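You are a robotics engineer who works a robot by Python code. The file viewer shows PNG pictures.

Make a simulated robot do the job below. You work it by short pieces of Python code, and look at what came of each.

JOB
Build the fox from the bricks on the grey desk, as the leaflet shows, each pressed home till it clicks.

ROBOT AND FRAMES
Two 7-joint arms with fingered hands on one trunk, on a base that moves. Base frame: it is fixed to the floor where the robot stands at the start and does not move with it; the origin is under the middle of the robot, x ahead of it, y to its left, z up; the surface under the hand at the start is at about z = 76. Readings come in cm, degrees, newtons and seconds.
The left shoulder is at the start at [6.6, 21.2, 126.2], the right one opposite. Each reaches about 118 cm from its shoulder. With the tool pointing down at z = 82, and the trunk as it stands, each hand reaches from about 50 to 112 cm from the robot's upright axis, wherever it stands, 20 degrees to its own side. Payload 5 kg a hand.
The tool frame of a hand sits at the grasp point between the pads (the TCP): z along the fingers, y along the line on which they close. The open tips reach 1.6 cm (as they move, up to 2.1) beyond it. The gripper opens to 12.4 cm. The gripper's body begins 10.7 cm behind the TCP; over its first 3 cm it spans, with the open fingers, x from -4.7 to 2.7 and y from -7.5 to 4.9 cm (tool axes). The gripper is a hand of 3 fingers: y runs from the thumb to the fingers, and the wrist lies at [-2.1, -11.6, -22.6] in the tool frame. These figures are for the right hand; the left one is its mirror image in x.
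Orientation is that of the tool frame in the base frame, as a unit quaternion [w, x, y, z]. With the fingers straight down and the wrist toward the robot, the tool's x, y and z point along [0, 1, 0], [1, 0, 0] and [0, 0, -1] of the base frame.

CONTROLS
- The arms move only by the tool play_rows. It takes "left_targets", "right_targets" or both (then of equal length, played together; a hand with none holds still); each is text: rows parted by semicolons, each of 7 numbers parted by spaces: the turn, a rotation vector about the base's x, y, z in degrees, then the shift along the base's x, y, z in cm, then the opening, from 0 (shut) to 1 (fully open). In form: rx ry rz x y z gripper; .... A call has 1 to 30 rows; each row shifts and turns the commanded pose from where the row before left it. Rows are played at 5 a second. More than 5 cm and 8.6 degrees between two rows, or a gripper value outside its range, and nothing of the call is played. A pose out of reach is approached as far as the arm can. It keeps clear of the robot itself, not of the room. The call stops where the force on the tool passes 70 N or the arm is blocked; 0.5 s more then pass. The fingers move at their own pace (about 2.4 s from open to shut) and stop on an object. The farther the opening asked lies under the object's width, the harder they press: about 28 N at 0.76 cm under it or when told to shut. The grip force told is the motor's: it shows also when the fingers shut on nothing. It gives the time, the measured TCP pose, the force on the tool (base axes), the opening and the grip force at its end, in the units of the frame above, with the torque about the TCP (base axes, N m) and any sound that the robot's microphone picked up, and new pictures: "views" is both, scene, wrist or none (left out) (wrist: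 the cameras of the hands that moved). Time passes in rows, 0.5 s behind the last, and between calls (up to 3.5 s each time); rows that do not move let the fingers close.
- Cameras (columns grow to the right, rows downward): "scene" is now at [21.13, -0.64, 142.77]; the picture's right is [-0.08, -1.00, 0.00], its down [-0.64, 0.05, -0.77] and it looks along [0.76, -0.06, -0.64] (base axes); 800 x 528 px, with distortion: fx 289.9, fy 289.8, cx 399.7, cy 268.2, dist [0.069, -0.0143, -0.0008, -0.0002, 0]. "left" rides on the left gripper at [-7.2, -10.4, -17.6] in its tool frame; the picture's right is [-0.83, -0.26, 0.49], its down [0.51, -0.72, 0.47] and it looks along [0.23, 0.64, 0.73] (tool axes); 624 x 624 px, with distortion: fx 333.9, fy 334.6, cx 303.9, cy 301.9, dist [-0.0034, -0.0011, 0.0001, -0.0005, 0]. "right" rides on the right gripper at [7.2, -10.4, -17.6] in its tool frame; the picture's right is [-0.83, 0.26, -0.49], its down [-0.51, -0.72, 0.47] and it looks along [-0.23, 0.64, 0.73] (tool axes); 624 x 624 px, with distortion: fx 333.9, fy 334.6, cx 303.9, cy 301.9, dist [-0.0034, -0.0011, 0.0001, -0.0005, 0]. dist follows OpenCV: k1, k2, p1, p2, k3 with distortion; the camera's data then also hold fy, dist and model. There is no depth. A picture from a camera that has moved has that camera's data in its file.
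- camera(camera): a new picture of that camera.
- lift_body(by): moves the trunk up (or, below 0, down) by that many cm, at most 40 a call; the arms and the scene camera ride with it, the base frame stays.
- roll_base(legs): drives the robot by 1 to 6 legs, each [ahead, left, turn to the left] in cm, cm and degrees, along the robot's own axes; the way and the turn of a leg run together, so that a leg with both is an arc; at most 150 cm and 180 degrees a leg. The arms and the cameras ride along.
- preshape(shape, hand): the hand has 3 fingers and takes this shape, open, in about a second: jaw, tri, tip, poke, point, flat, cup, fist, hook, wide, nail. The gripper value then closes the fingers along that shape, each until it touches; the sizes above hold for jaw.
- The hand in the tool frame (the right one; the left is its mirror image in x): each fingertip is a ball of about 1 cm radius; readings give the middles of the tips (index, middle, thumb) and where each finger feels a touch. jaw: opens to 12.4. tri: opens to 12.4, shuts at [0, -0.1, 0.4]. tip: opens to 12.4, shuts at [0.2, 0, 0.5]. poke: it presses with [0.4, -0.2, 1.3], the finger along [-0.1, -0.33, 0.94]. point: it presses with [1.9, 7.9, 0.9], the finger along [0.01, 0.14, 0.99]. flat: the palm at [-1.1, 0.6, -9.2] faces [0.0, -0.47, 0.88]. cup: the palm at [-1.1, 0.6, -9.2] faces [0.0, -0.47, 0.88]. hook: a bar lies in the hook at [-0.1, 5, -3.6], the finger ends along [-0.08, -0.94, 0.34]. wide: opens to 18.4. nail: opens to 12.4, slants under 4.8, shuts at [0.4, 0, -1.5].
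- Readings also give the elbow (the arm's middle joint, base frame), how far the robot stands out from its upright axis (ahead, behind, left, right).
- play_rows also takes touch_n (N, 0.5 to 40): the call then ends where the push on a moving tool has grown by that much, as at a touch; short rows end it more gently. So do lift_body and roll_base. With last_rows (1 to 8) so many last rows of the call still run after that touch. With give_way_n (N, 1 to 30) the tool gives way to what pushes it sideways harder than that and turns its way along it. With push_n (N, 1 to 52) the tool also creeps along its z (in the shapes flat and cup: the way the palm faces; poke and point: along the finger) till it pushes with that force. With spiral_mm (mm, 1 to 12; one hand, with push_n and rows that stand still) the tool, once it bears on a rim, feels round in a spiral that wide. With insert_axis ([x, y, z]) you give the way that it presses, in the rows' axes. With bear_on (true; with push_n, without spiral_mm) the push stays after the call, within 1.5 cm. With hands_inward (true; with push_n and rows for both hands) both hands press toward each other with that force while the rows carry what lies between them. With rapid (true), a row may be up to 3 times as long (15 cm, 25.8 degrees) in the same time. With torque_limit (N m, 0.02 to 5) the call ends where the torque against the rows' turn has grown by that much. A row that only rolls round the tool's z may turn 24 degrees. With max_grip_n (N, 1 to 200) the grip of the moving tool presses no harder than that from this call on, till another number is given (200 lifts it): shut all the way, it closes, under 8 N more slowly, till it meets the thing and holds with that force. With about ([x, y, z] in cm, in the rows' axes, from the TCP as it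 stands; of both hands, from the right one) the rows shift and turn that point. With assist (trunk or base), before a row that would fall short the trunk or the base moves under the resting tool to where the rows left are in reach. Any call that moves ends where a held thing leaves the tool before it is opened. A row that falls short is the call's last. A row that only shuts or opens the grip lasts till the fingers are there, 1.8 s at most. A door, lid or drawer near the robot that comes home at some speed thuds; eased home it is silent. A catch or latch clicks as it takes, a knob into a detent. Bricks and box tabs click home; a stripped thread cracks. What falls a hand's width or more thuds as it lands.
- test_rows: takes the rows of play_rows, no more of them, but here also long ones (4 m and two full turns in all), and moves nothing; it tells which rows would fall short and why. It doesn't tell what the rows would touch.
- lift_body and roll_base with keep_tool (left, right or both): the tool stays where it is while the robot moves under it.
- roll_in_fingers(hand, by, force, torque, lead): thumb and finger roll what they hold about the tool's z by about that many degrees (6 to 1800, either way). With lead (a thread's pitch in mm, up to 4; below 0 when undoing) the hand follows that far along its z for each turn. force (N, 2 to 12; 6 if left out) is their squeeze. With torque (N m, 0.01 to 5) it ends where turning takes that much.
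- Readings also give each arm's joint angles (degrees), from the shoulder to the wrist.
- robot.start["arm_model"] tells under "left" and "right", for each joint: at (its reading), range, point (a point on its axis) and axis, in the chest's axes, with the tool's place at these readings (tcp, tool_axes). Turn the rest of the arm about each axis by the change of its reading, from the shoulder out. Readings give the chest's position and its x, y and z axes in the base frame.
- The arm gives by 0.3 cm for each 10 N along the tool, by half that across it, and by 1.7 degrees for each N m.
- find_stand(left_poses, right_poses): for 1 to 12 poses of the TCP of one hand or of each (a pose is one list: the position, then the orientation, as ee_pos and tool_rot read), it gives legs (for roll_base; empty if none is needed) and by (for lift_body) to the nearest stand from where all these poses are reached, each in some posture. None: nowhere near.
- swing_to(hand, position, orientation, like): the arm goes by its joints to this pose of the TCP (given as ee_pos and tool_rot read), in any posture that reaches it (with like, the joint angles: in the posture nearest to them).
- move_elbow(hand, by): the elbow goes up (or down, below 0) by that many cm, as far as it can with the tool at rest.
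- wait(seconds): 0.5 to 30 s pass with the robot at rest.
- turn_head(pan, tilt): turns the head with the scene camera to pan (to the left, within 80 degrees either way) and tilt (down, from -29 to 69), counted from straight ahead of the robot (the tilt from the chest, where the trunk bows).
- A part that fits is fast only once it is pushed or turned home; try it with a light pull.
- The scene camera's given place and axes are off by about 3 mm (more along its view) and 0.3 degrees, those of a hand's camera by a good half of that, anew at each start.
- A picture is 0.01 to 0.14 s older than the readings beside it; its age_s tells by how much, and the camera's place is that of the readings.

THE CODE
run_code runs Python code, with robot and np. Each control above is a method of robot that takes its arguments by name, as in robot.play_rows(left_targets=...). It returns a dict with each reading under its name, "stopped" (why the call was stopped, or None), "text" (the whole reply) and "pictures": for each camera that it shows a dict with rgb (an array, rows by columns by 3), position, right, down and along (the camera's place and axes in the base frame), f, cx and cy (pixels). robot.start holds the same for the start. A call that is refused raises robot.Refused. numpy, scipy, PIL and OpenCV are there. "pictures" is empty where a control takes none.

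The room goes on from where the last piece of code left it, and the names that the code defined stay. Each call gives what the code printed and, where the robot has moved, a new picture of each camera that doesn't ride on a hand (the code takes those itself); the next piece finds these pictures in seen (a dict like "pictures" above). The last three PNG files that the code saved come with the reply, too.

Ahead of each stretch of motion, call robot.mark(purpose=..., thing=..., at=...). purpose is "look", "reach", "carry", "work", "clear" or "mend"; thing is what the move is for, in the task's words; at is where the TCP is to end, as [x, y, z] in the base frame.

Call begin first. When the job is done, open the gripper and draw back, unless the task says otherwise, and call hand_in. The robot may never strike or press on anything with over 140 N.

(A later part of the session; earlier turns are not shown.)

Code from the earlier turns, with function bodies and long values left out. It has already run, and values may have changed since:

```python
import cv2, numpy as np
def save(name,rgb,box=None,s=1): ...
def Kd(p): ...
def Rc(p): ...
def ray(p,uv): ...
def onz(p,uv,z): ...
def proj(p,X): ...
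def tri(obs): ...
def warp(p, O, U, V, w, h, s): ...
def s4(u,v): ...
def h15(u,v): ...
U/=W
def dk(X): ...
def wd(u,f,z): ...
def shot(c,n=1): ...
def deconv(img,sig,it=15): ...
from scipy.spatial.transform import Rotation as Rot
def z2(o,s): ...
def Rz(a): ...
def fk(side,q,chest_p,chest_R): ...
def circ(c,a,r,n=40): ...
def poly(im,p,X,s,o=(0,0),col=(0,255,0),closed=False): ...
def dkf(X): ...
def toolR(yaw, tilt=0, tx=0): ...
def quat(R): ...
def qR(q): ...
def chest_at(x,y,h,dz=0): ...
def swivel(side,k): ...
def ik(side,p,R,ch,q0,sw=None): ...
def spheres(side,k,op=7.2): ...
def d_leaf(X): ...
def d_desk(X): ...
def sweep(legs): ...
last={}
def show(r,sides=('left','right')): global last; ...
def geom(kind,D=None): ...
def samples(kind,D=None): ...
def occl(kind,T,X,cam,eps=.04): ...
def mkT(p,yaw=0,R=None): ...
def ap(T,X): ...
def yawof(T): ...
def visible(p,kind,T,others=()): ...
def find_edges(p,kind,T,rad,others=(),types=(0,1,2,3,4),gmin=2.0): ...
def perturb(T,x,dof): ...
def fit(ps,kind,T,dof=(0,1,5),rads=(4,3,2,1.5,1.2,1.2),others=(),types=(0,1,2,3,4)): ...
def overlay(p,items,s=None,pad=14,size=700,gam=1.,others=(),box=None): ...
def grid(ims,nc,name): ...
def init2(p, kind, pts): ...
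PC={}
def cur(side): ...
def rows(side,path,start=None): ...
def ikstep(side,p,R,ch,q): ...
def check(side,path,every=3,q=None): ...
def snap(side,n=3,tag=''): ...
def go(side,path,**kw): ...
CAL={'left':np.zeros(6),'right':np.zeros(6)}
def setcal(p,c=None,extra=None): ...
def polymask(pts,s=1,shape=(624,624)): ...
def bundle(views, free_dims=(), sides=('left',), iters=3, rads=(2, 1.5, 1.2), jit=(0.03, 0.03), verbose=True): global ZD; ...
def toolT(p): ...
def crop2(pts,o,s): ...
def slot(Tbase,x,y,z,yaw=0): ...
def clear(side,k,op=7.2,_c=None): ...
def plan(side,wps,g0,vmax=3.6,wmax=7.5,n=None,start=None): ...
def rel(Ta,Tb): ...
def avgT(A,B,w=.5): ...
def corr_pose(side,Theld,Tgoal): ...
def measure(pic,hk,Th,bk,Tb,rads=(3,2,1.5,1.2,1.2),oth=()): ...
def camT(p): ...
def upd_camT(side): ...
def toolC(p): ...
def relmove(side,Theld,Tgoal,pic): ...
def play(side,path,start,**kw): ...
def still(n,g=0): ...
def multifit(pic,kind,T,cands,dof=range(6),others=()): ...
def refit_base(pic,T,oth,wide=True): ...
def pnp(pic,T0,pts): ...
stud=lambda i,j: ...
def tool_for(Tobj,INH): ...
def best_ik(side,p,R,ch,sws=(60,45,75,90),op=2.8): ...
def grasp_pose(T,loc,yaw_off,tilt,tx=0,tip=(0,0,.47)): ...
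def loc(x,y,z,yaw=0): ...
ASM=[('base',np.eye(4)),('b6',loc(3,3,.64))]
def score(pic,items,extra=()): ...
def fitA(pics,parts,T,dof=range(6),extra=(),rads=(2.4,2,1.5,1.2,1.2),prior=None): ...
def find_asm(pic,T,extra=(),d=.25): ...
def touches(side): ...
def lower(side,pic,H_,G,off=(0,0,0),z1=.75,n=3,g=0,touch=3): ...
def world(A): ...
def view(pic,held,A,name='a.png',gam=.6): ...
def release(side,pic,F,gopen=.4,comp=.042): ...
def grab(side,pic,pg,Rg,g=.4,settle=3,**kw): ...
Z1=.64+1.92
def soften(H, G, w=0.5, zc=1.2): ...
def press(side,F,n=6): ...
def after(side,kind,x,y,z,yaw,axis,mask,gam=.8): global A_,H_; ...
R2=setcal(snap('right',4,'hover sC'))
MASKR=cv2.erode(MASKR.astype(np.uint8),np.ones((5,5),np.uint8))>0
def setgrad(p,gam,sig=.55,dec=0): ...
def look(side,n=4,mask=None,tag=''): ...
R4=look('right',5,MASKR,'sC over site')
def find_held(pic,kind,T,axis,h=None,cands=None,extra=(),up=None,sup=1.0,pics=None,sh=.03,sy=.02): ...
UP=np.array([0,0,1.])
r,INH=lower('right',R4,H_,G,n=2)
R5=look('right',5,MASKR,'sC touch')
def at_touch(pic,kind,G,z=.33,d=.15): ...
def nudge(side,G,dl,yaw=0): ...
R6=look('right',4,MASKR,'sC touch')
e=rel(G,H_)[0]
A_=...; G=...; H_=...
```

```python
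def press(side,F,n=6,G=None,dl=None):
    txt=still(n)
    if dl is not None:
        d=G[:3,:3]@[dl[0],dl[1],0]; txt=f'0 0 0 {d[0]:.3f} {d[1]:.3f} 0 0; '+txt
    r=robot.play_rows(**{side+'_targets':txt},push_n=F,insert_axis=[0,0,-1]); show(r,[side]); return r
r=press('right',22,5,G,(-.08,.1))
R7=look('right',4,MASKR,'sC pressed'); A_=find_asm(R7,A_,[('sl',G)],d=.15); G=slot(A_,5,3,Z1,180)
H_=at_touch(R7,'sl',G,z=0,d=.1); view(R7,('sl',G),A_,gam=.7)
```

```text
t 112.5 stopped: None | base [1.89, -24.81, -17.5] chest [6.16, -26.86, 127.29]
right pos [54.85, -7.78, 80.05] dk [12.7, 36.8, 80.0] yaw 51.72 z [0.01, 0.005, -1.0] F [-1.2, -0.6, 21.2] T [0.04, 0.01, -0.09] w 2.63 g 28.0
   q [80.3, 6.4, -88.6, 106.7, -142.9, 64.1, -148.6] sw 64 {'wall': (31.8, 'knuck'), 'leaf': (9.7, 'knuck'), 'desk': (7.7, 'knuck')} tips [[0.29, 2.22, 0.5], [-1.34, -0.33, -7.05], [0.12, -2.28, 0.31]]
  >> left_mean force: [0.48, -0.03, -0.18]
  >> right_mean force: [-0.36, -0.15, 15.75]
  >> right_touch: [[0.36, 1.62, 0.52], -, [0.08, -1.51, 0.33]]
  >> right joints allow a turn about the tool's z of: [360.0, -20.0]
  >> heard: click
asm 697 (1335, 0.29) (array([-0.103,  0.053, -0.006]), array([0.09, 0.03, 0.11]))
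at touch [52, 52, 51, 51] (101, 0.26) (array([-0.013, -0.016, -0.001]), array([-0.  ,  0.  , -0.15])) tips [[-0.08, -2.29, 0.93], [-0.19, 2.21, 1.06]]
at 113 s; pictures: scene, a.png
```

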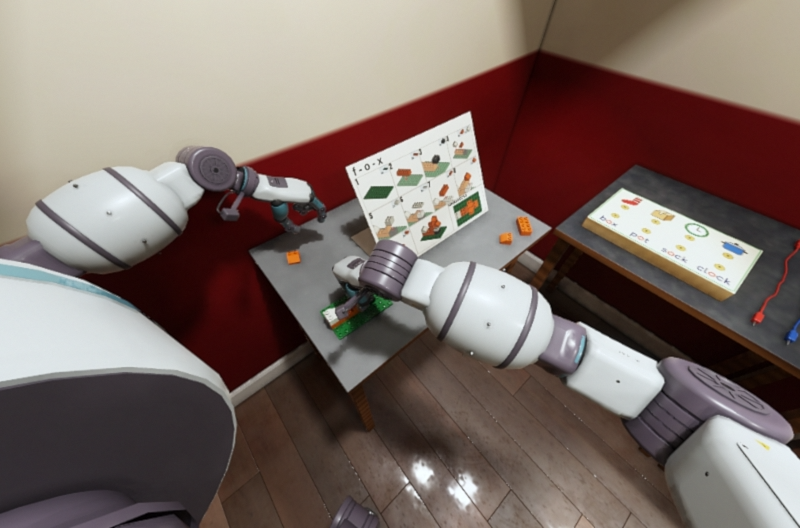

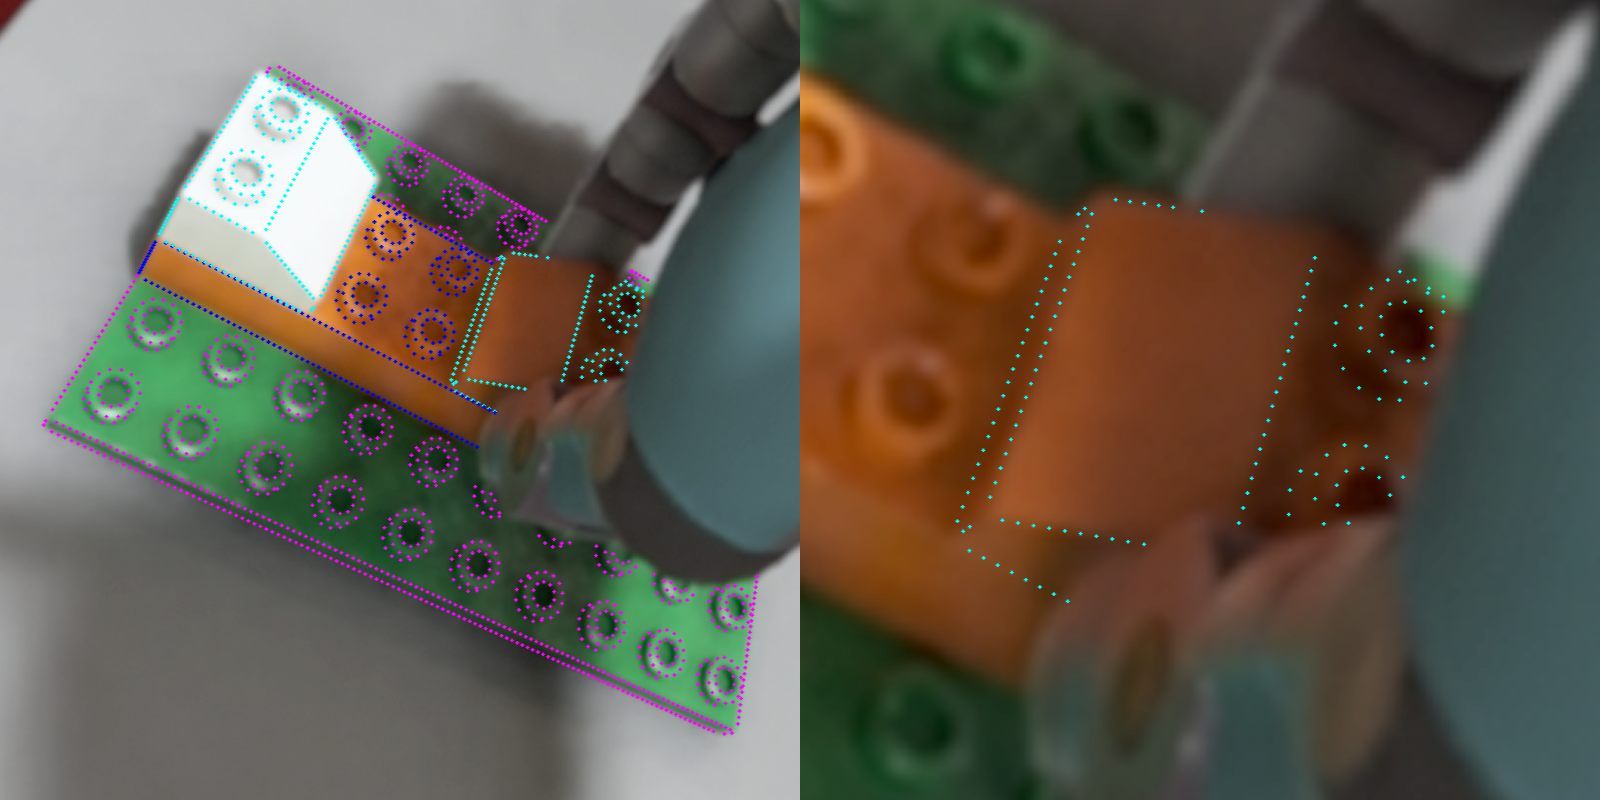

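```python
ASM.append(('sl',loc(5,3,Z1,180))); A_=mkT([*A_[:2,3],76.03],yawof(A_))
ch=(last['chest position'],last['chest axes']); T2=mkT([*PC['w2'][1][:2,3],76.0],yawof(PC['w2'][1]))
for yo,t in[(180,0),(180,-15),(180,15),(90,0),(90,10)]:
    out=[]
    for sw in(55,65,80):
        p,R=grasp_pose(T2,[0,0,1.5],yo,t); q,e=ik('right',p,R,ch,last['right_joint angles'],sw); out.append(f"{sw}:{'X' if e>.2 else ''}{q.round(0).astype(int).tolist()}")
    print(yo,t,' '.join(out))
```

```text
180 0 55:X[95, 23, -98, 104, -121, 43, -172] 65:X[98, 22, -102, 103, -119, 40, -172] 80:X[103, 21, -108, 102, -115, 34, -172]
180 -15 55:X[89, 24, -95, 108, -139, 48, -172] 65:X[92, 24, -97, 108, -137, 46, -172] 80:X[95, 23, -101, 107, -134, 42, -172]
180 15 55:X[95, 22, -98, 100, -108, 43, -172] 65:X[99, 22, -102, 99, -106, 40, -172] 80:X[104, 20, -109, 99, -102, 33, -172]
90 0 55:X[76, 13, -83, 106, -164, 97, -93] 65:[80, 13, -87, 106, -162, 96, -89] 80:[91, 12, -99, 106, -153, 91, -78]
90 10 55:X[74, 17, -82, 110, -164, 88, -89] 65:[78, 18, -86, 110, -163, 87, -85] 80:[90, 17, -99, 110, -156, 83, -73]
at 113 s; pictures: none, as the robot has not moved
```

```python
pg,Rg=grasp_pose(T2,[0,0,1.5],90,-3,tip=(.1,-.1,.48))
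start,pre,s1=release('right',R7,21,comp=.036)
path=plan('right',[(s1[0]+[0,0,3.2],s1[1],.4),(wd(23,44,83.3),toolR(8,-2),.4),(pg+[0,0,2.6],Rg,.4)],.4,start=s1)
q=check('right',path,4)
robot.mark(purpose='reach',thing='white 2x2 brick (step 5)',at=pg.round(1).tolist())
r=play('right',pre+path,start)
MASKRO=R2['mask']
R8=look('right',4,MASKRO,'hover w2')
B=multifit(R8,'b2',T2,[np.array([dx,dy,0,0,0,0]) for dx in(0,-.2,.2) for dy in(0,-.2,.2)],dof=(0,1,5)); T3=B[0][1]; print(B[0][0],rel(T2,T3),B[0][2])
grid([overlay(R8,[('b2',T3)],gam=.9,size=700,pad=50)],1,'a.png')
```

```text
0 [12.6, 36.9, 81.4] err 0.0 sw 64 [81.0, 6.0, -88.0, 108.0, -142.0, 65.0, -148.0] {'wall': (31.2, 'knuck'), 'leaf': (9.9, 'knuck'), 'desk': (9.0, 'knuck')}
   4 [16.7, 39.9, 83.3] err 0.0 sw 60 [79.0, 8.0, -85.0, 112.0, -154.0, 80.0, -129.0] {'wall': (34.2, 'knuck'), 'leaf': (8.1, 'knuck'), 'desk': (10.8, 'knuck')}
   8 [25.0, 45.1, 83.0] err 0.0 sw 57 [76.0, 11.0, -80.0, 113.0, -162.0, 95.0, -111.0] {'wall': (40.5, 'knuck'), 'leaf': (11.0, 'knuck'), 'desk': (10.5, 'knuck')}
   12 [30.8, 47.8, 80.6] err 0.0 sw 59 [77.0, 11.0, -81.0, 107.0, -164.0, 102.0, -96.0] {'wall': (41.1, 'cam'), 'leaf': (13.3, 'knuck'), 'desk': (8.0, 'knuck')}
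  worst {'wall': (31.2, 'knuck', 0), 'leaf': (8.1, 'knuck', 4), 'desk': (8.0, 'knuck', 12)} rows 13
t 117.2 stopped: None | base [1.89, -24.81, -17.5] chest [6.33, -26.71, 127.19]
right pos [63.57, -27.44, 80.0] dk [31.2, 47.8, 80.0] yaw -21.05 z [-0.029, -0.049, -0.998] F [0.1, 0.2, -0.6] T [-0.01, 0.02, 0.01] w 5.08 g 0.0
   q [92.4, 11.7, -97.2, 106.5, -150.1, 95.1, -80.8] sw 80 {'wall': (41.0, 'cam'), 'leaf': (13.1, 'knuck'), 'desk': (7.4, 'knuck')} tips [[0.14, 3.54, 0.46], [-1.37, -0.39, -5.62], [0.03, -3.6, 0.37]]
  >> right joints allow a turn about the tool's z of: [270.0, -80.0]
104.5996892951536 (array([ 0.002, -0.038,  0.   ]), array([0.  , 0.  , 0.45])) (186, 0.38)
at 117 s; pictures: scene, a.png
```

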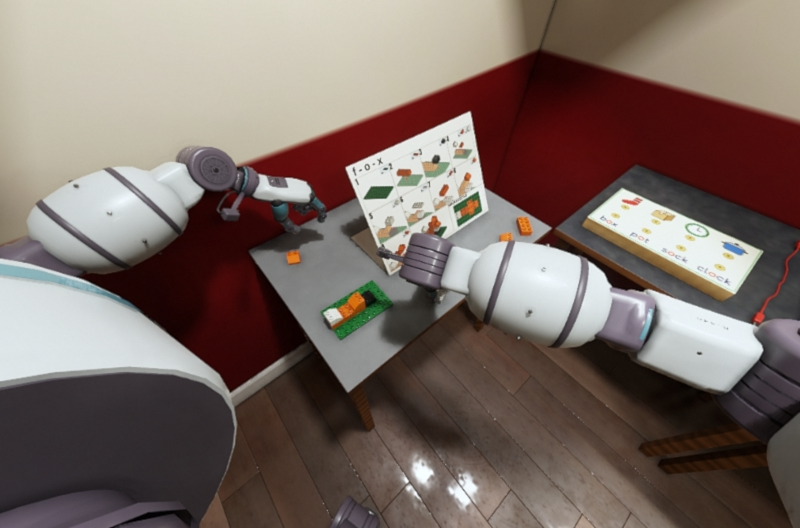

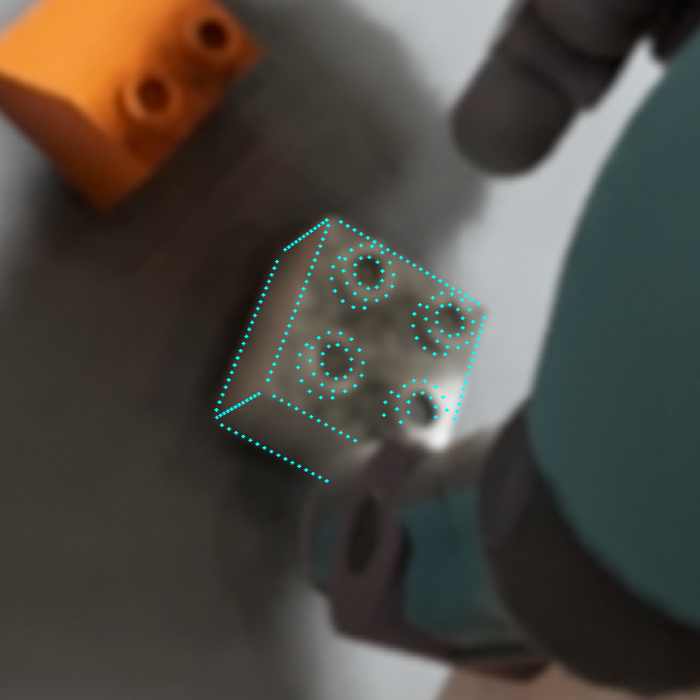

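```python
T2=T3; pg,Rg=grasp_pose(T2,[0,0,1.5],90,-3,tip=(.12,-.05,.48))
r=grab('right',R8,pg,Rg)
R9=look('right',4,MASKR,'grip w2')
def find_held(pic,kind,T,axis,h=None,cands=None,extra=(),up=None,sup=1.0,pics=None,sh=.06,sy=.08):
    tp=ap(toolC(pic),pic['tips'][[0,2]])
    def prior(T2):
        l=ap(np.linalg.inv(T2),tp); s=np.sign(l[0,axis]); o=[(l[:,axis].mean()*s+.04)/sy]
        if h: o.append((l[:,2].mean()-h)/sh)
        if up is not None: o+=list(np.degrees(np.cross(T2[:3,2],up))/sup*1.2)
        return o
    best=[]; pics=pics or [pic]
    for c in cands or [np.zeros(6)]+[np.eye(6)[i]*s*(.15 if i<3 else 3) for i in(0,1,3,4,5) for s in(-1,1)]:
        T0=T@mkT(c[:3],R=Rot.from_rotvec(np.radians(c[3:])).as_matrix())
        T1,q=fitA(pics,[(kind,np.eye(4))],T0,prior=prior,extra=extra); best.append((sum(score(p_,[(kind,T1)],extra) for p_ in pics),T1,q))
    best.sort(key=lambda a:-a[0]); sc,T1,q=best[0]
    print('held',[round(b[0]) for b in best[:4]],q,rel(T,T1),'tips',ap(np.linalg.inv(T1),tp).round(2).tolist()); return T1
def tipheight(pic,z=76.0): return float(ap(toolC(pic),pic['tips'][[0,2]])[:,2].mean()-z)
hh=tipheight(R9); print(hh)
T2g=T2@mkT([0,0,0],90)   # brick x along the tool's y
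H_=find_held(R9,'b2',T2g,0,hh,up=UP)
INH=np.linalg.inv(toolC(R9))@H_
ph,Rh=tool_for(slot(A_,7.15,3,Z1+2.6,90),INH)
Tt=toolC(R9); start=(Tt[:3,3],Tt[:3,:3])
path=plan('right',[(start[0]+[0,0,3.4]-U*.8,toolR(-17,-3),0),(wd(22,42,83.8),toolR(22,-3),0),(ph,Rh,0)],0,start=start)
q=check('right',path,4)
robot.mark(purpose='carry',thing='white 2x2 brick onto the black one (step 5)',at=tool_for(slot(A_,7,3,Z1,90),INH)[0].round(1).tolist())
r=play('right',path,start)
R10=look('right',5,MASKR,'w2 over site'); upd_camT('right')
H_=find_held(R10,'b2',toolC(R10)@INH,0,hh,up=UP)
A_=find_asm(R10,A_,[('b2',H_)])
print('held vs slot',rel(slot(A_,7,3,Z1,90),H_))
view(R10,('b2',H_),A_,gam=.8)
```

```text
t 120.2 stopped: None | base [1.89, -24.81, -17.5] chest [6.34, -26.7, 127.19]
right pos [63.06, -27.17, 78.19] dk [30.6, 47.9, 78.2] yaw -20.46 z [-0.019, -0.05, -0.999] F [-0.2, -0.1, 0.4] T [0.0, 0.03, 0.02] w 2.45 g 27.8
   q [91.4, 11.5, -98.6, 105.9, -152.0, 93.8, -80.2] sw 80 {'wall': (41.2, 'cam'), 'leaf': (12.3, 'knuck'), 'desk': (5.6, 'knuck')} tips [[0.31, 1.92, 0.53], [-1.33, -0.56, -6.66], [-0.06, -2.5, 0.32]]
  >> left_mean force: [0.07, 0.0, -0.03]
  >> right_mean force: [-0.05, 0.03, 0.06]
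  >> right_touch: [[0.29, 1.41, 0.48], -, [-0.02, -1.7, 0.25]]
  >> right joints allow a turn about the tool's z of: [300.0, -80.0]
1.735049585666431
held [92, 91, 91, 91] (169, 0.29) (array([-0.256, -0.108,  0.007]), array([0.01, 0.25, 4.7 ])) tips [[2.14, 0.02, 1.63], [-2.3, 0.01, 1.83]]
   0 [30.5, 48.0, 79.4] err 0.0 sw 80 [92.0, 12.0, -98.0, 107.0, -151.0, 94.0, -81.0] {'wall': (41.6, 'cam'), 'leaf': (12.9, 'knuck'), 'desk': (6.8, 'knuck')}
   4 [25.8, 45.3, 83.4] err 0.0 sw 83 [97.0, 12.0, -100.0, 113.0, -149.0, 82.0, -97.0] {'wall': (40.6, 'knuck'), 'leaf': (11.3, 'knuck'), 'desk': (10.9, 'knuck')}
   8 [19.3, 39.8, 83.7] err 0.0 sw 87 [100.0, 8.0, -102.0, 111.0, -143.0, 65.0, -117.0] {'wall': (34.4, 'knuck'), 'leaf': (7.4, 'knuck'), 'desk': (11.2, 'knuck')}
   11 [15.8, 36.9, 83.3] err 0.0 sw 89 [102.0, 5.0, -104.0, 108.0, -138.0, 56.0, -128.0] {'wall': (31.5, 'knuck'), 'leaf': (7.6, 'knuck'), 'desk': (10.8, 'knuck')}
  worst {'wall': (31.5, 'knuck', 11), 'leaf': (7.1, 'knuck', 9), 'desk': (6.8, 'knuck', 0)} rows 12
t 123.1 stopped: None | base [1.89, -24.81, -17.5] chest [6.32, -26.81, 127.15]
right pos [57.36, -9.5, 83.55] dk [15.7, 36.7, 83.6] yaw 47.91 z [0.045, -0.039, -0.998] F [-0.1, -0.6, 0.8] T [-0.01, -0.03, 0.03] w 2.39 g 27.8
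   q [102.4, 4.4, -104.1, 107.9, -138.2, 56.1, -128.1] sw 89 {'wall': (31.6, 'knuck'), 'leaf': (7.7, 'knuck'), 'desk': (11.0, 'knuck')} tips [[0.34, 2.12, 0.51], [-1.25, -0.35, -7.08], [0.01, -2.47, 0.3]]
  >> right_touch: [[0.29, 1.41, 0.5], -, [0.14, -1.7, 0.33]]
  >> right joints allow a turn about the tool's z of: [350.0, -30.0]
held [114, 113, 113, 113] (173, 0.26) (array([ 0.019,  0.081, -0.002]), array([ 0.78,  0.1 , -1.83])) tips [[2.32, 0.05, 1.65], [-2.28, -0.05, 1.84]]
asm 624 (1691, 0.3) (array([ 0.203, -0.228, -0.029]), array([0.04, 0.04, 0.19]))
held vs slot (array([0.156, 0.052, 2.715]), array([ 0.32,  0.41, -2.04]))
at 123 s; pictures: scene, a.png
```

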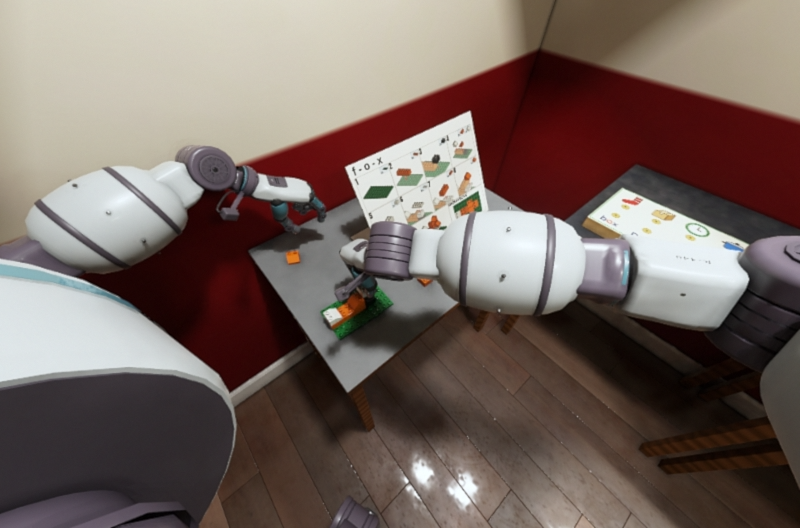

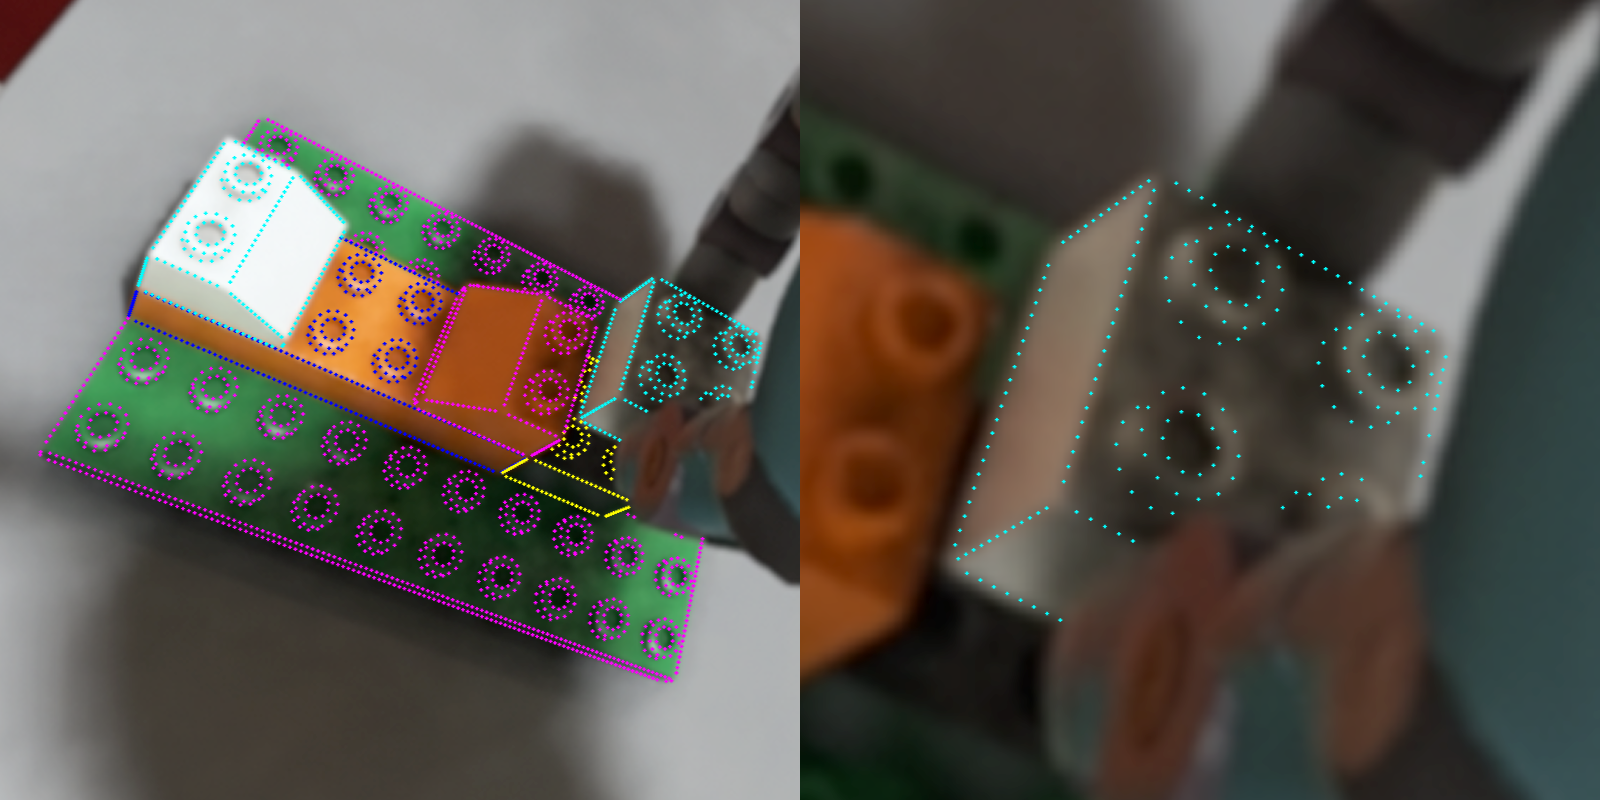

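```python
def lower(side,pic,H_,G,off=(0,0,0),z1=.7,n=3,g=0,touch=3,via=None):
    Tt=toolC(pic); start=(Tt[:3,3],Tt[:3,:3]); I=np.linalg.inv(Tt)@H_
    p0,R=tool_for(G,I); p=p0+np.array(off,float)
    wps=([(p0+np.array(via,float),R,g)] if via is not None else [])+[(p+[0,0,z1],R,g)]
    path=plan(side,wps,g,n=n,start=start)+[(p+[0,0,z],R,g) for z in np.arange(z1-.14,-.25,-.14)]
    return play(side,path,start,touch_n=touch),I
G=slot(A_,7,3,Z1,90); Xf=A_[:3,0]
r,INH=lower('right',R10,H_,G,off=Xf*.04,via=Xf*.15+[0,0,2.2],n=5)
R11=look('right',4,MASKR,'w2 touch')
A_=find_asm(R11,A_,[('b2',toolC(R11)@INH)],d=.15); G=slot(A_,7,3,Z1,90)
print('pred vs slot',rel(G,toolC(R11)@INH))
H_=at_touch(R11,'b2',G); view(R11,('b2',H_),A_,gam=.8)
```

```text
t 125.5 stopped: stopped in row 9 (right hand): the force on the tool changed by as much as was asked; the commanded pose now lies on the row's line, as far along as the tool got | base [1.89, -24.81, -17.5] chest [6.32, -26.79, 127.15]
right pos [57.17, -9.69, 81.16] dk [15.7, 37.0, 81.2] yaw 49.78 z [0.054, -0.033, -0.998] F [0.4, -0.8, -0.2] T [0.0, 0.0, 0.01] w 2.33 g 28.1
   q [100.9, 4.7, -105.7, 106.9, -140.1, 53.5, -129.5] sw 89 {'wall': (31.9, 'knuck'), 'leaf': (7.4, 'knuck'), 'desk': (8.6, 'knuck')} tips [[0.31, 1.98, 0.53], [-1.25, -0.35, -7.08], [0.16, -2.51, 0.33]]
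  >> right_touch: [[0.3, 1.39, 0.48], -, [0.14, -1.71, 0.31]]
  >> right joints allow a turn about the tool's z of: [360.0, -30.0]
  >> stopped in row 9 (right hand): the force on the tool changed by as much as was asked; the commanded pose now lies on the row's line, as far along as the tool got
asm 489 (1223, 0.35) (array([-0.08 ,  0.222,  0.129]), array([-0.08, -0.42, -0.3 ]))
pred vs slot (array([ 0.013, -0.003,  0.296]), array([ 0.47, -0.14,  0.05]))
at touch [58, 57, 57, 57] (134, 0.32) (array([-0.041,  0.068,  0.331]), array([ 0.  ,  0.02, -3.05])) tips [[2.23, 0.06, 1.6], [-2.26, -0.11, 1.76]]
at 126 s; pictures: scene, a.png
```

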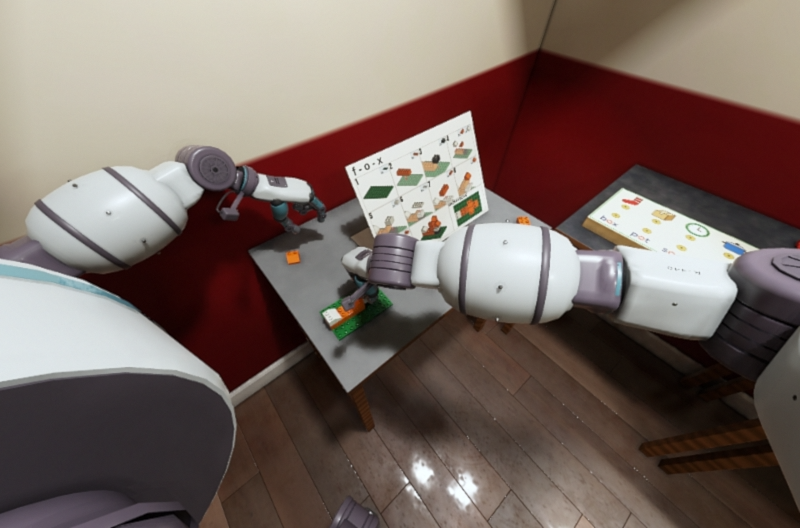

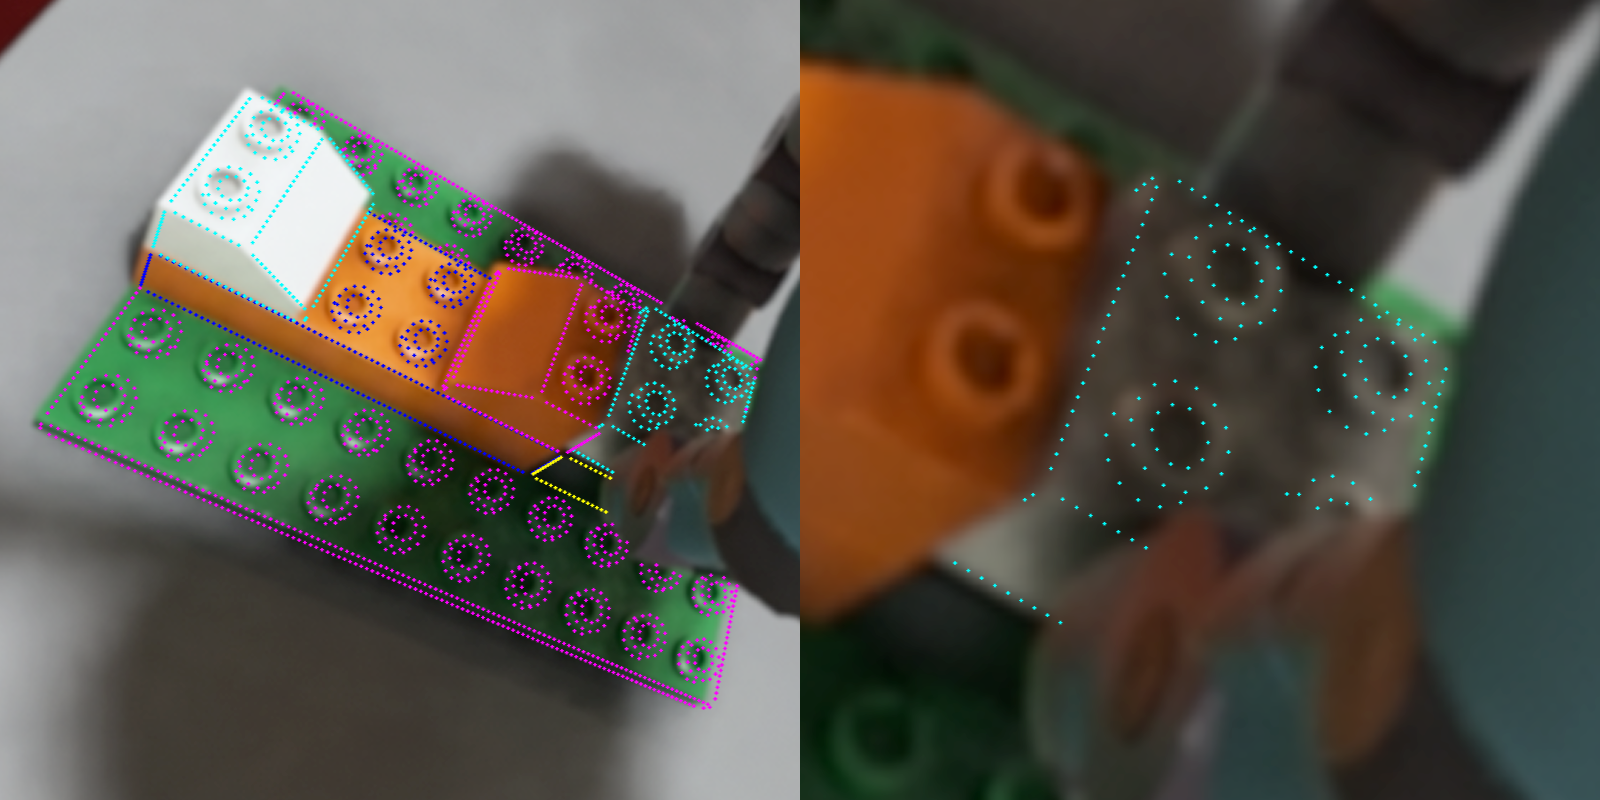

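```python
def find_asm(pic,T,extra=(),d=.25):
    best=[]
    for dx,dy in((0,0),(d,0),(-d,0),(0,d),(0,-d),(d,d),(-d,-d),(d,-d),(-d,d)):
        T1,q=fitA(pic,ASM,T@mkT([dx,dy,0]),dof=(0,1,2,5),extra=extra,rads=(3.2,2.4,2,1.5)); best.append((score(pic,[(k,T1@L_) for k,L_ in ASM],extra),T1))
    best.sort(key=lambda a:-a[0]); T1,q=fitA(pic,ASM,best[0][1],extra=extra,rads=(1.5,1.2,1.2))
    print('asm',[round(b[0]) for b in best[:5]],round(score(pic,world(T1),extra)),q,rel(T,T1)); return T1
A_=find_asm(R11,A_,[('b2',H_)],d=.2); G=slot(A_,7,3,Z1,90)
H_=at_touch(R11,'b2',G); view(R11,('b2',H_),A_,gam=.8)
```

```text
asm [783, 783, 783, 783, 782] 826 (1673, 0.31) (array([-0.191,  0.009, -0.042]), array([0.13, 0.47, 0.08]))
at touch [65, 65, 64, 64] (149, 0.33) (array([-0.002, -0.106,  0.33 ]), array([-0.  , -0.  , -2.62])) tips [[2.18, 0.06, 1.67], [-2.31, -0.07, 1.84]]
at 126 s; pictures: a.png
```

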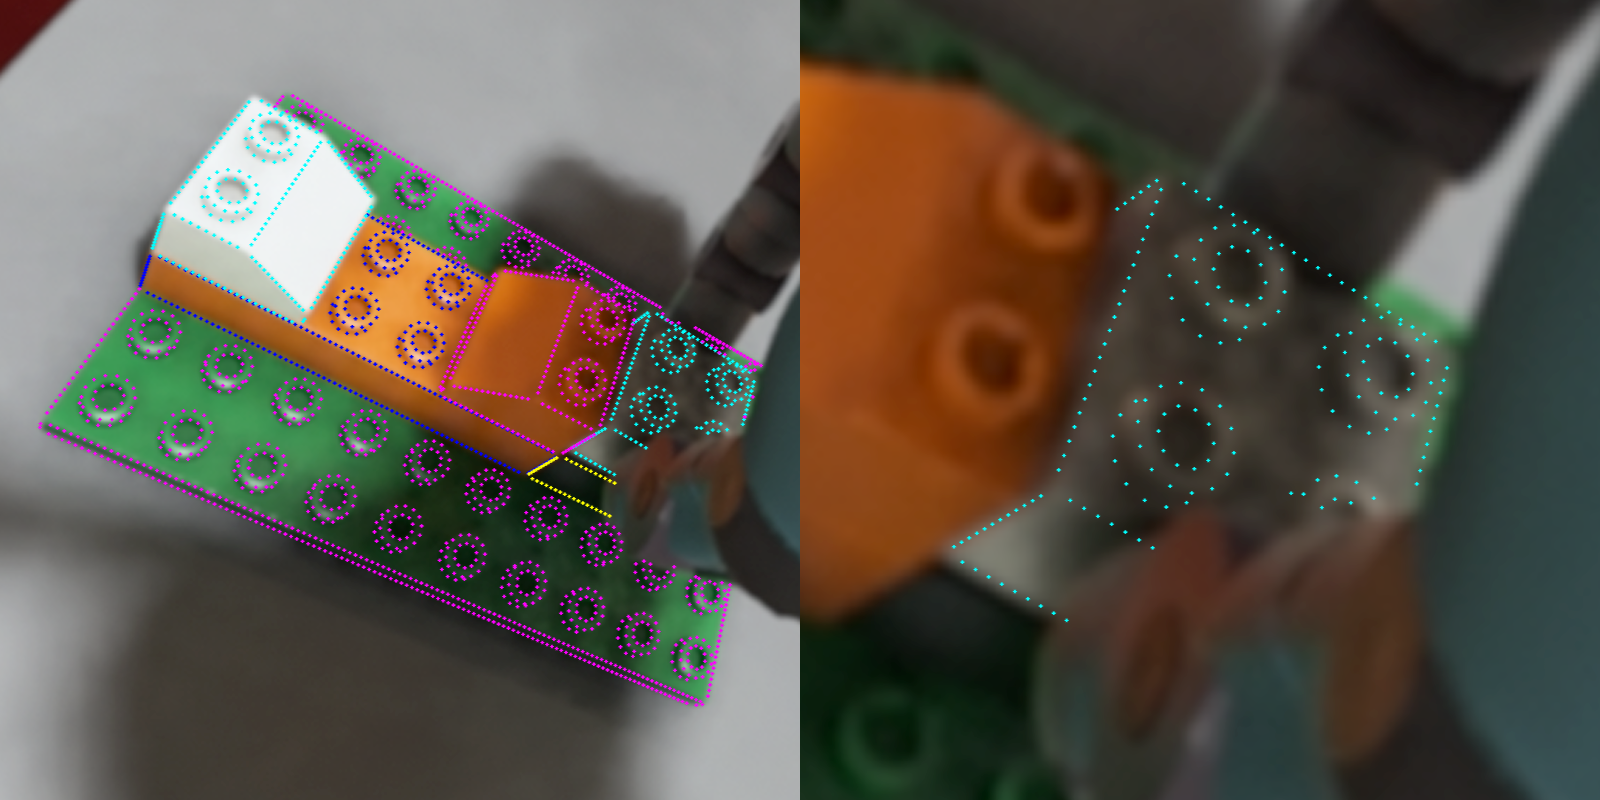

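```python
def press(side,F,n=6,G=None,dl=None,yaw=0):
    txt=still(n)
    if dl is not None:
        d=G[:3,:3]@[dl[0],dl[1],0]; txt=f'0 0 {yaw:.2f} {d[0]:.3f} {d[1]:.3f} 0 0; '+txt
    r=robot.play_rows(**{side+'_targets':txt},push_n=F,insert_axis=[0,0,-1]); show(r,[side]); return r
robot.mark(purpose='work',thing='press the white 2x2 brick home (step 5)',at=[57.1,-9.65,80.8])
r=press('right',22,5,G,(0,.09),2.4)
R12=look('right',4,MASKR,'w2 pressed'); A_=find_asm(R12,A_,[('b2',G)],d=.15); G=slot(A_,7,3,Z1,90)
H_=at_touch(R12,'b2',G,z=0,d=.1); view(R12,('b2',G),A_,gam=.8)
```

```text
t 126.9 stopped: None | base [1.89, -24.81, -17.5] chest [6.23, -26.72, 127.08]
right pos [57.23, -9.6, 80.54] dk [15.7, 36.9, 80.5] yaw 51.96 z [0.06, -0.029, -0.998] F [-1.0, -2.9, 20.0] T [-0.04, 0.04, -0.14] w 2.53 g 27.7
   q [100.9, 4.7, -106.3, 106.1, -139.5, 51.3, -131.8] sw 90 {'wall': (31.7, 'knuck'), 'leaf': (7.4, 'knuck'), 'desk': (8.1, 'knuck')} tips [[0.31, 1.98, 0.53], [-1.25, -0.35, -7.08], [0.05, -2.52, 0.27]]
  >> left_mean force: [0.36, 0.06, 0.25]
  >> right_mean force: [-0.5, -2.34, 15.66]
  >> right_touch: [[0.34, 1.39, 0.5], -, [0.09, -1.66, 0.32]]
  >> right joints allow a turn about the tool's z of: [360.0, -30.0]
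  >> heard: click
asm [838, 838, 838, 837, 835] 835 (1640, 0.3) (array([ 0.074, -0.156, -0.08 ]), array([-0.05,  0.06, -0.46]))
at touch [59, 59, 59, 59] (122, 0.28) (array([ 0.021, -0.014, -0.   ]), array([-0.  , -0.  , -0.09])) tips [[2.25, 0.1, 1.44], [-2.25, -0.14, 1.66]]
at 127 s; pictures: scene, a.png
```

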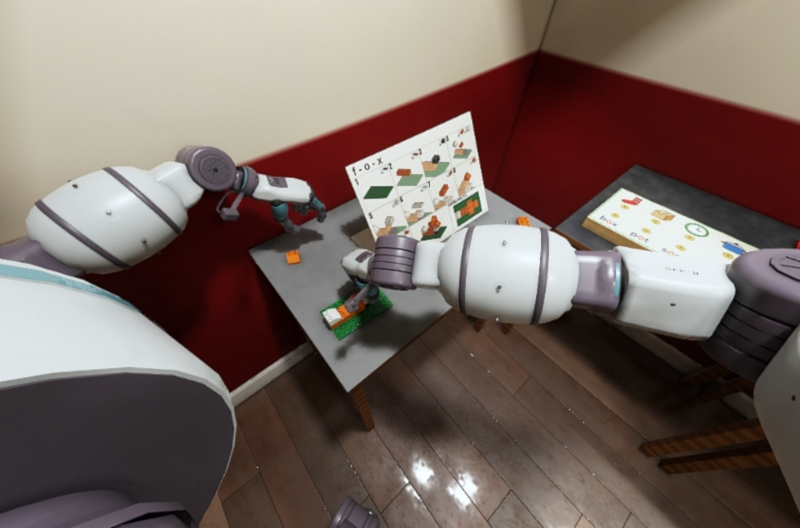

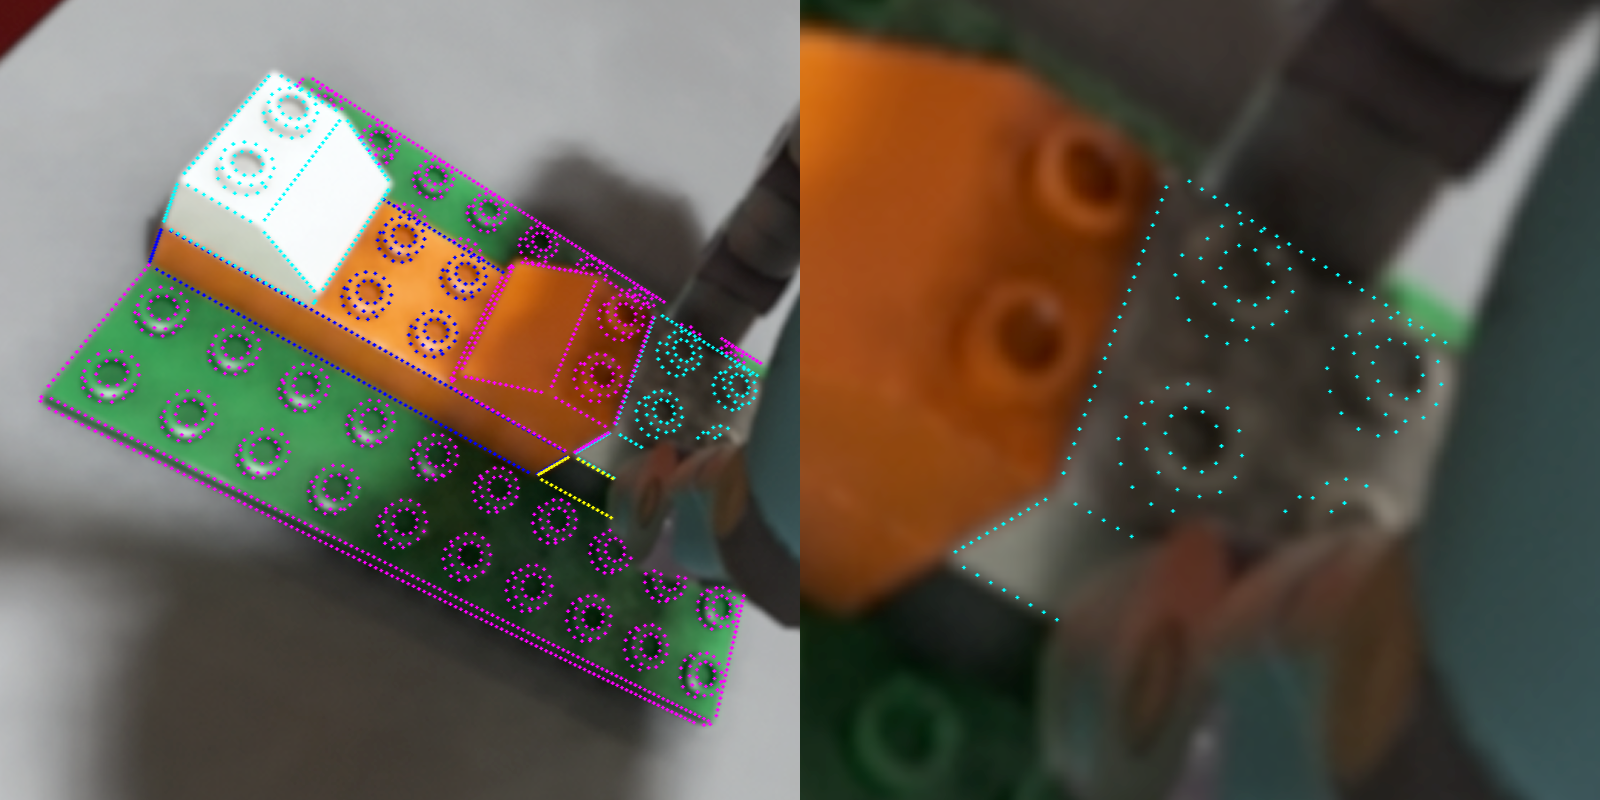

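```python
ASM.append(('b2',loc(7,3,Z1))); A_=mkT([*A_[:2,3],76.03],yawof(A_))
T4b=mkT([*PC['b4'][1][:2,3],76.0],yawof(PC['b4'][1])+180)
pg,Rg=grasp_pose(T4b,[0,0,1.5],0,0,tip=(.1,-.1,.48))
start,pre,s1=release('right',R12,20,comp=.056)
path=plan('right',[(s1[0]+[0,0,3.2],s1[1],.4),(wd(30,43,85),toolR(35,0),.5),(wd(58,46.5,84),toolR(16,0),.66),(pg+[0,0,2.6],Rg,.66)],.4,start=s1,vmax=4.2)
q=check('right',path,4)
robot.mark(purpose='reach',thing='orange 2x4 brick (step 7)',at=pg.round(1).tolist())
r=play('right',pre+path,start)
R13=look('right',4,None,'hover b4')
grid([overlay(R13,[('b4',T4b)],gam=.8,size=700,pad=50)],1,'a.png')
robot.mark(purpose='reach',thing='white 2x4 plate (step 6)',at=[99.5,-4.0,79.5])
r=robot.preshape(shape='point',hand='left'); show(r,['left'])
L35=look('left',2); save('l.png',(255*(L35['rgb']/255.)**.7).astype(np.uint8),None,1.5)
S5=shot('scene',3); save('s.png',(255*(S5['rgb']/255.)**.7).astype(np.uint8),(200,130,420,350),5)
```

```text
0 [15.7, 37.0, 81.9] err 0.0 sw 90 [102.0, 5.0, -106.0, 107.0, -138.0, 52.0, -132.0] {'wall': (31.3, 'knuck'), 'leaf': (7.5, 'knuck'), 'desk': (9.4, 'knuck')}
   4 [25.9, 41.7, 84.9] err 0.0 sw 91 [104.0, 15.0, -102.0, 108.0, -134.0, 53.0, -128.0] {'wall': (35.7, 'knuck'), 'leaf': (7.7, 'knuck'), 'desk': (12.5, 'knuck')}
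   8 [40.8, 44.9, 84.8] err 0.0 sw 94 [106.0, 20.0, -101.0, 98.0, -128.0, 48.0, -133.0] {'wall': (38.8, 'knuck'), 'leaf': (10.4, 'knuck'), 'desk': (12.3, 'knuck')}
   12 [55.5, 46.4, 84.2] err 0.0 sw 95 [106.0, 19.0, -101.0, 80.0, -120.0, 44.0, -141.0] {'wall': (40.5, 'knuck'), 'leaf': (11.6, 'knuck'), 'desk': (11.7, 'knuck')}
   16 [68.7, 46.7, 80.9] err 0.0 sw 94 [103.0, 11.0, -98.0, 52.0, -105.0, 39.0, -162.0] {'wall': (41.0, 'knuck'), 'leaf': (10.9, 'knuck'), 'desk': (8.4, 'knuck')}
   17 [69.5, 46.7, 80.6] err 0.0 sw 94 [102.0, 10.0, -98.0, 50.0, -103.0, 38.0, -164.0] {'wall': (41.0, 'knuck'), 'leaf': (11.0, 'knuck'), 'desk': (8.1, 'knuck')}
  worst {'wall': (31.3, 'knuck', 0), 'leaf': (6.6, 'knuck', 3), 'desk': (8.1, 'knuck', 17)} rows 18
t 132.6 stopped: None | base [1.89, -24.81, -17.5] chest [6.21, -26.67, 127.04]
right pos [95.55, -48.47, 80.77] dk [69.4, 46.5, 80.8] yaw 13.08 z [-0.005, 0.009, -1.0] F [-0.5, -0.3, -0.4] T [-0.01, 0.01, -0.02] w 7.91 g 0.1
   q [101.9, 10.3, -96.1, 49.2, -102.8, 39.0, -165.6] sw 93 {'wall': (41.1, 'knuck'), 'leaf': (11.1, 'knuck'), 'desk': (8.2, 'knuck')} tips [[0.02, 5.05, 0.52], [-1.33, -0.42, -5.66], [0.0, -5.14, 0.29]]
  >> right joints allow a turn about the tool's z of: [80.0, 0.0]
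t 134.2 stopped: None | base [1.89, -24.81, -17.5] chest [6.22, -26.67, 127.04]
left pos [71.12, 11.12, 86.15] dk [15.1, 12.0, 86.2] yaw -49.16 z [0.172, -0.038, -0.984] F [0.7, 0.3, 0.3] T [0.01, -0.02, -0.05] w 0.0 g 0.2
   q [-4.3, 59.2, 28.4, 110.4, 81.7, -52.6, -34.4] sw 71 {'wall': (3.8, 'wrist'), 'leaf': (10.1, 'hand'), 'desk': (13.7, 'knuck')} tips [[-1.89, 7.93, -0.09], [1.41, -0.88, -6.25], [-2.43, 4.04, -3.12]]
at 134 s; pictures: scene, a.png, l.png, s.png
```

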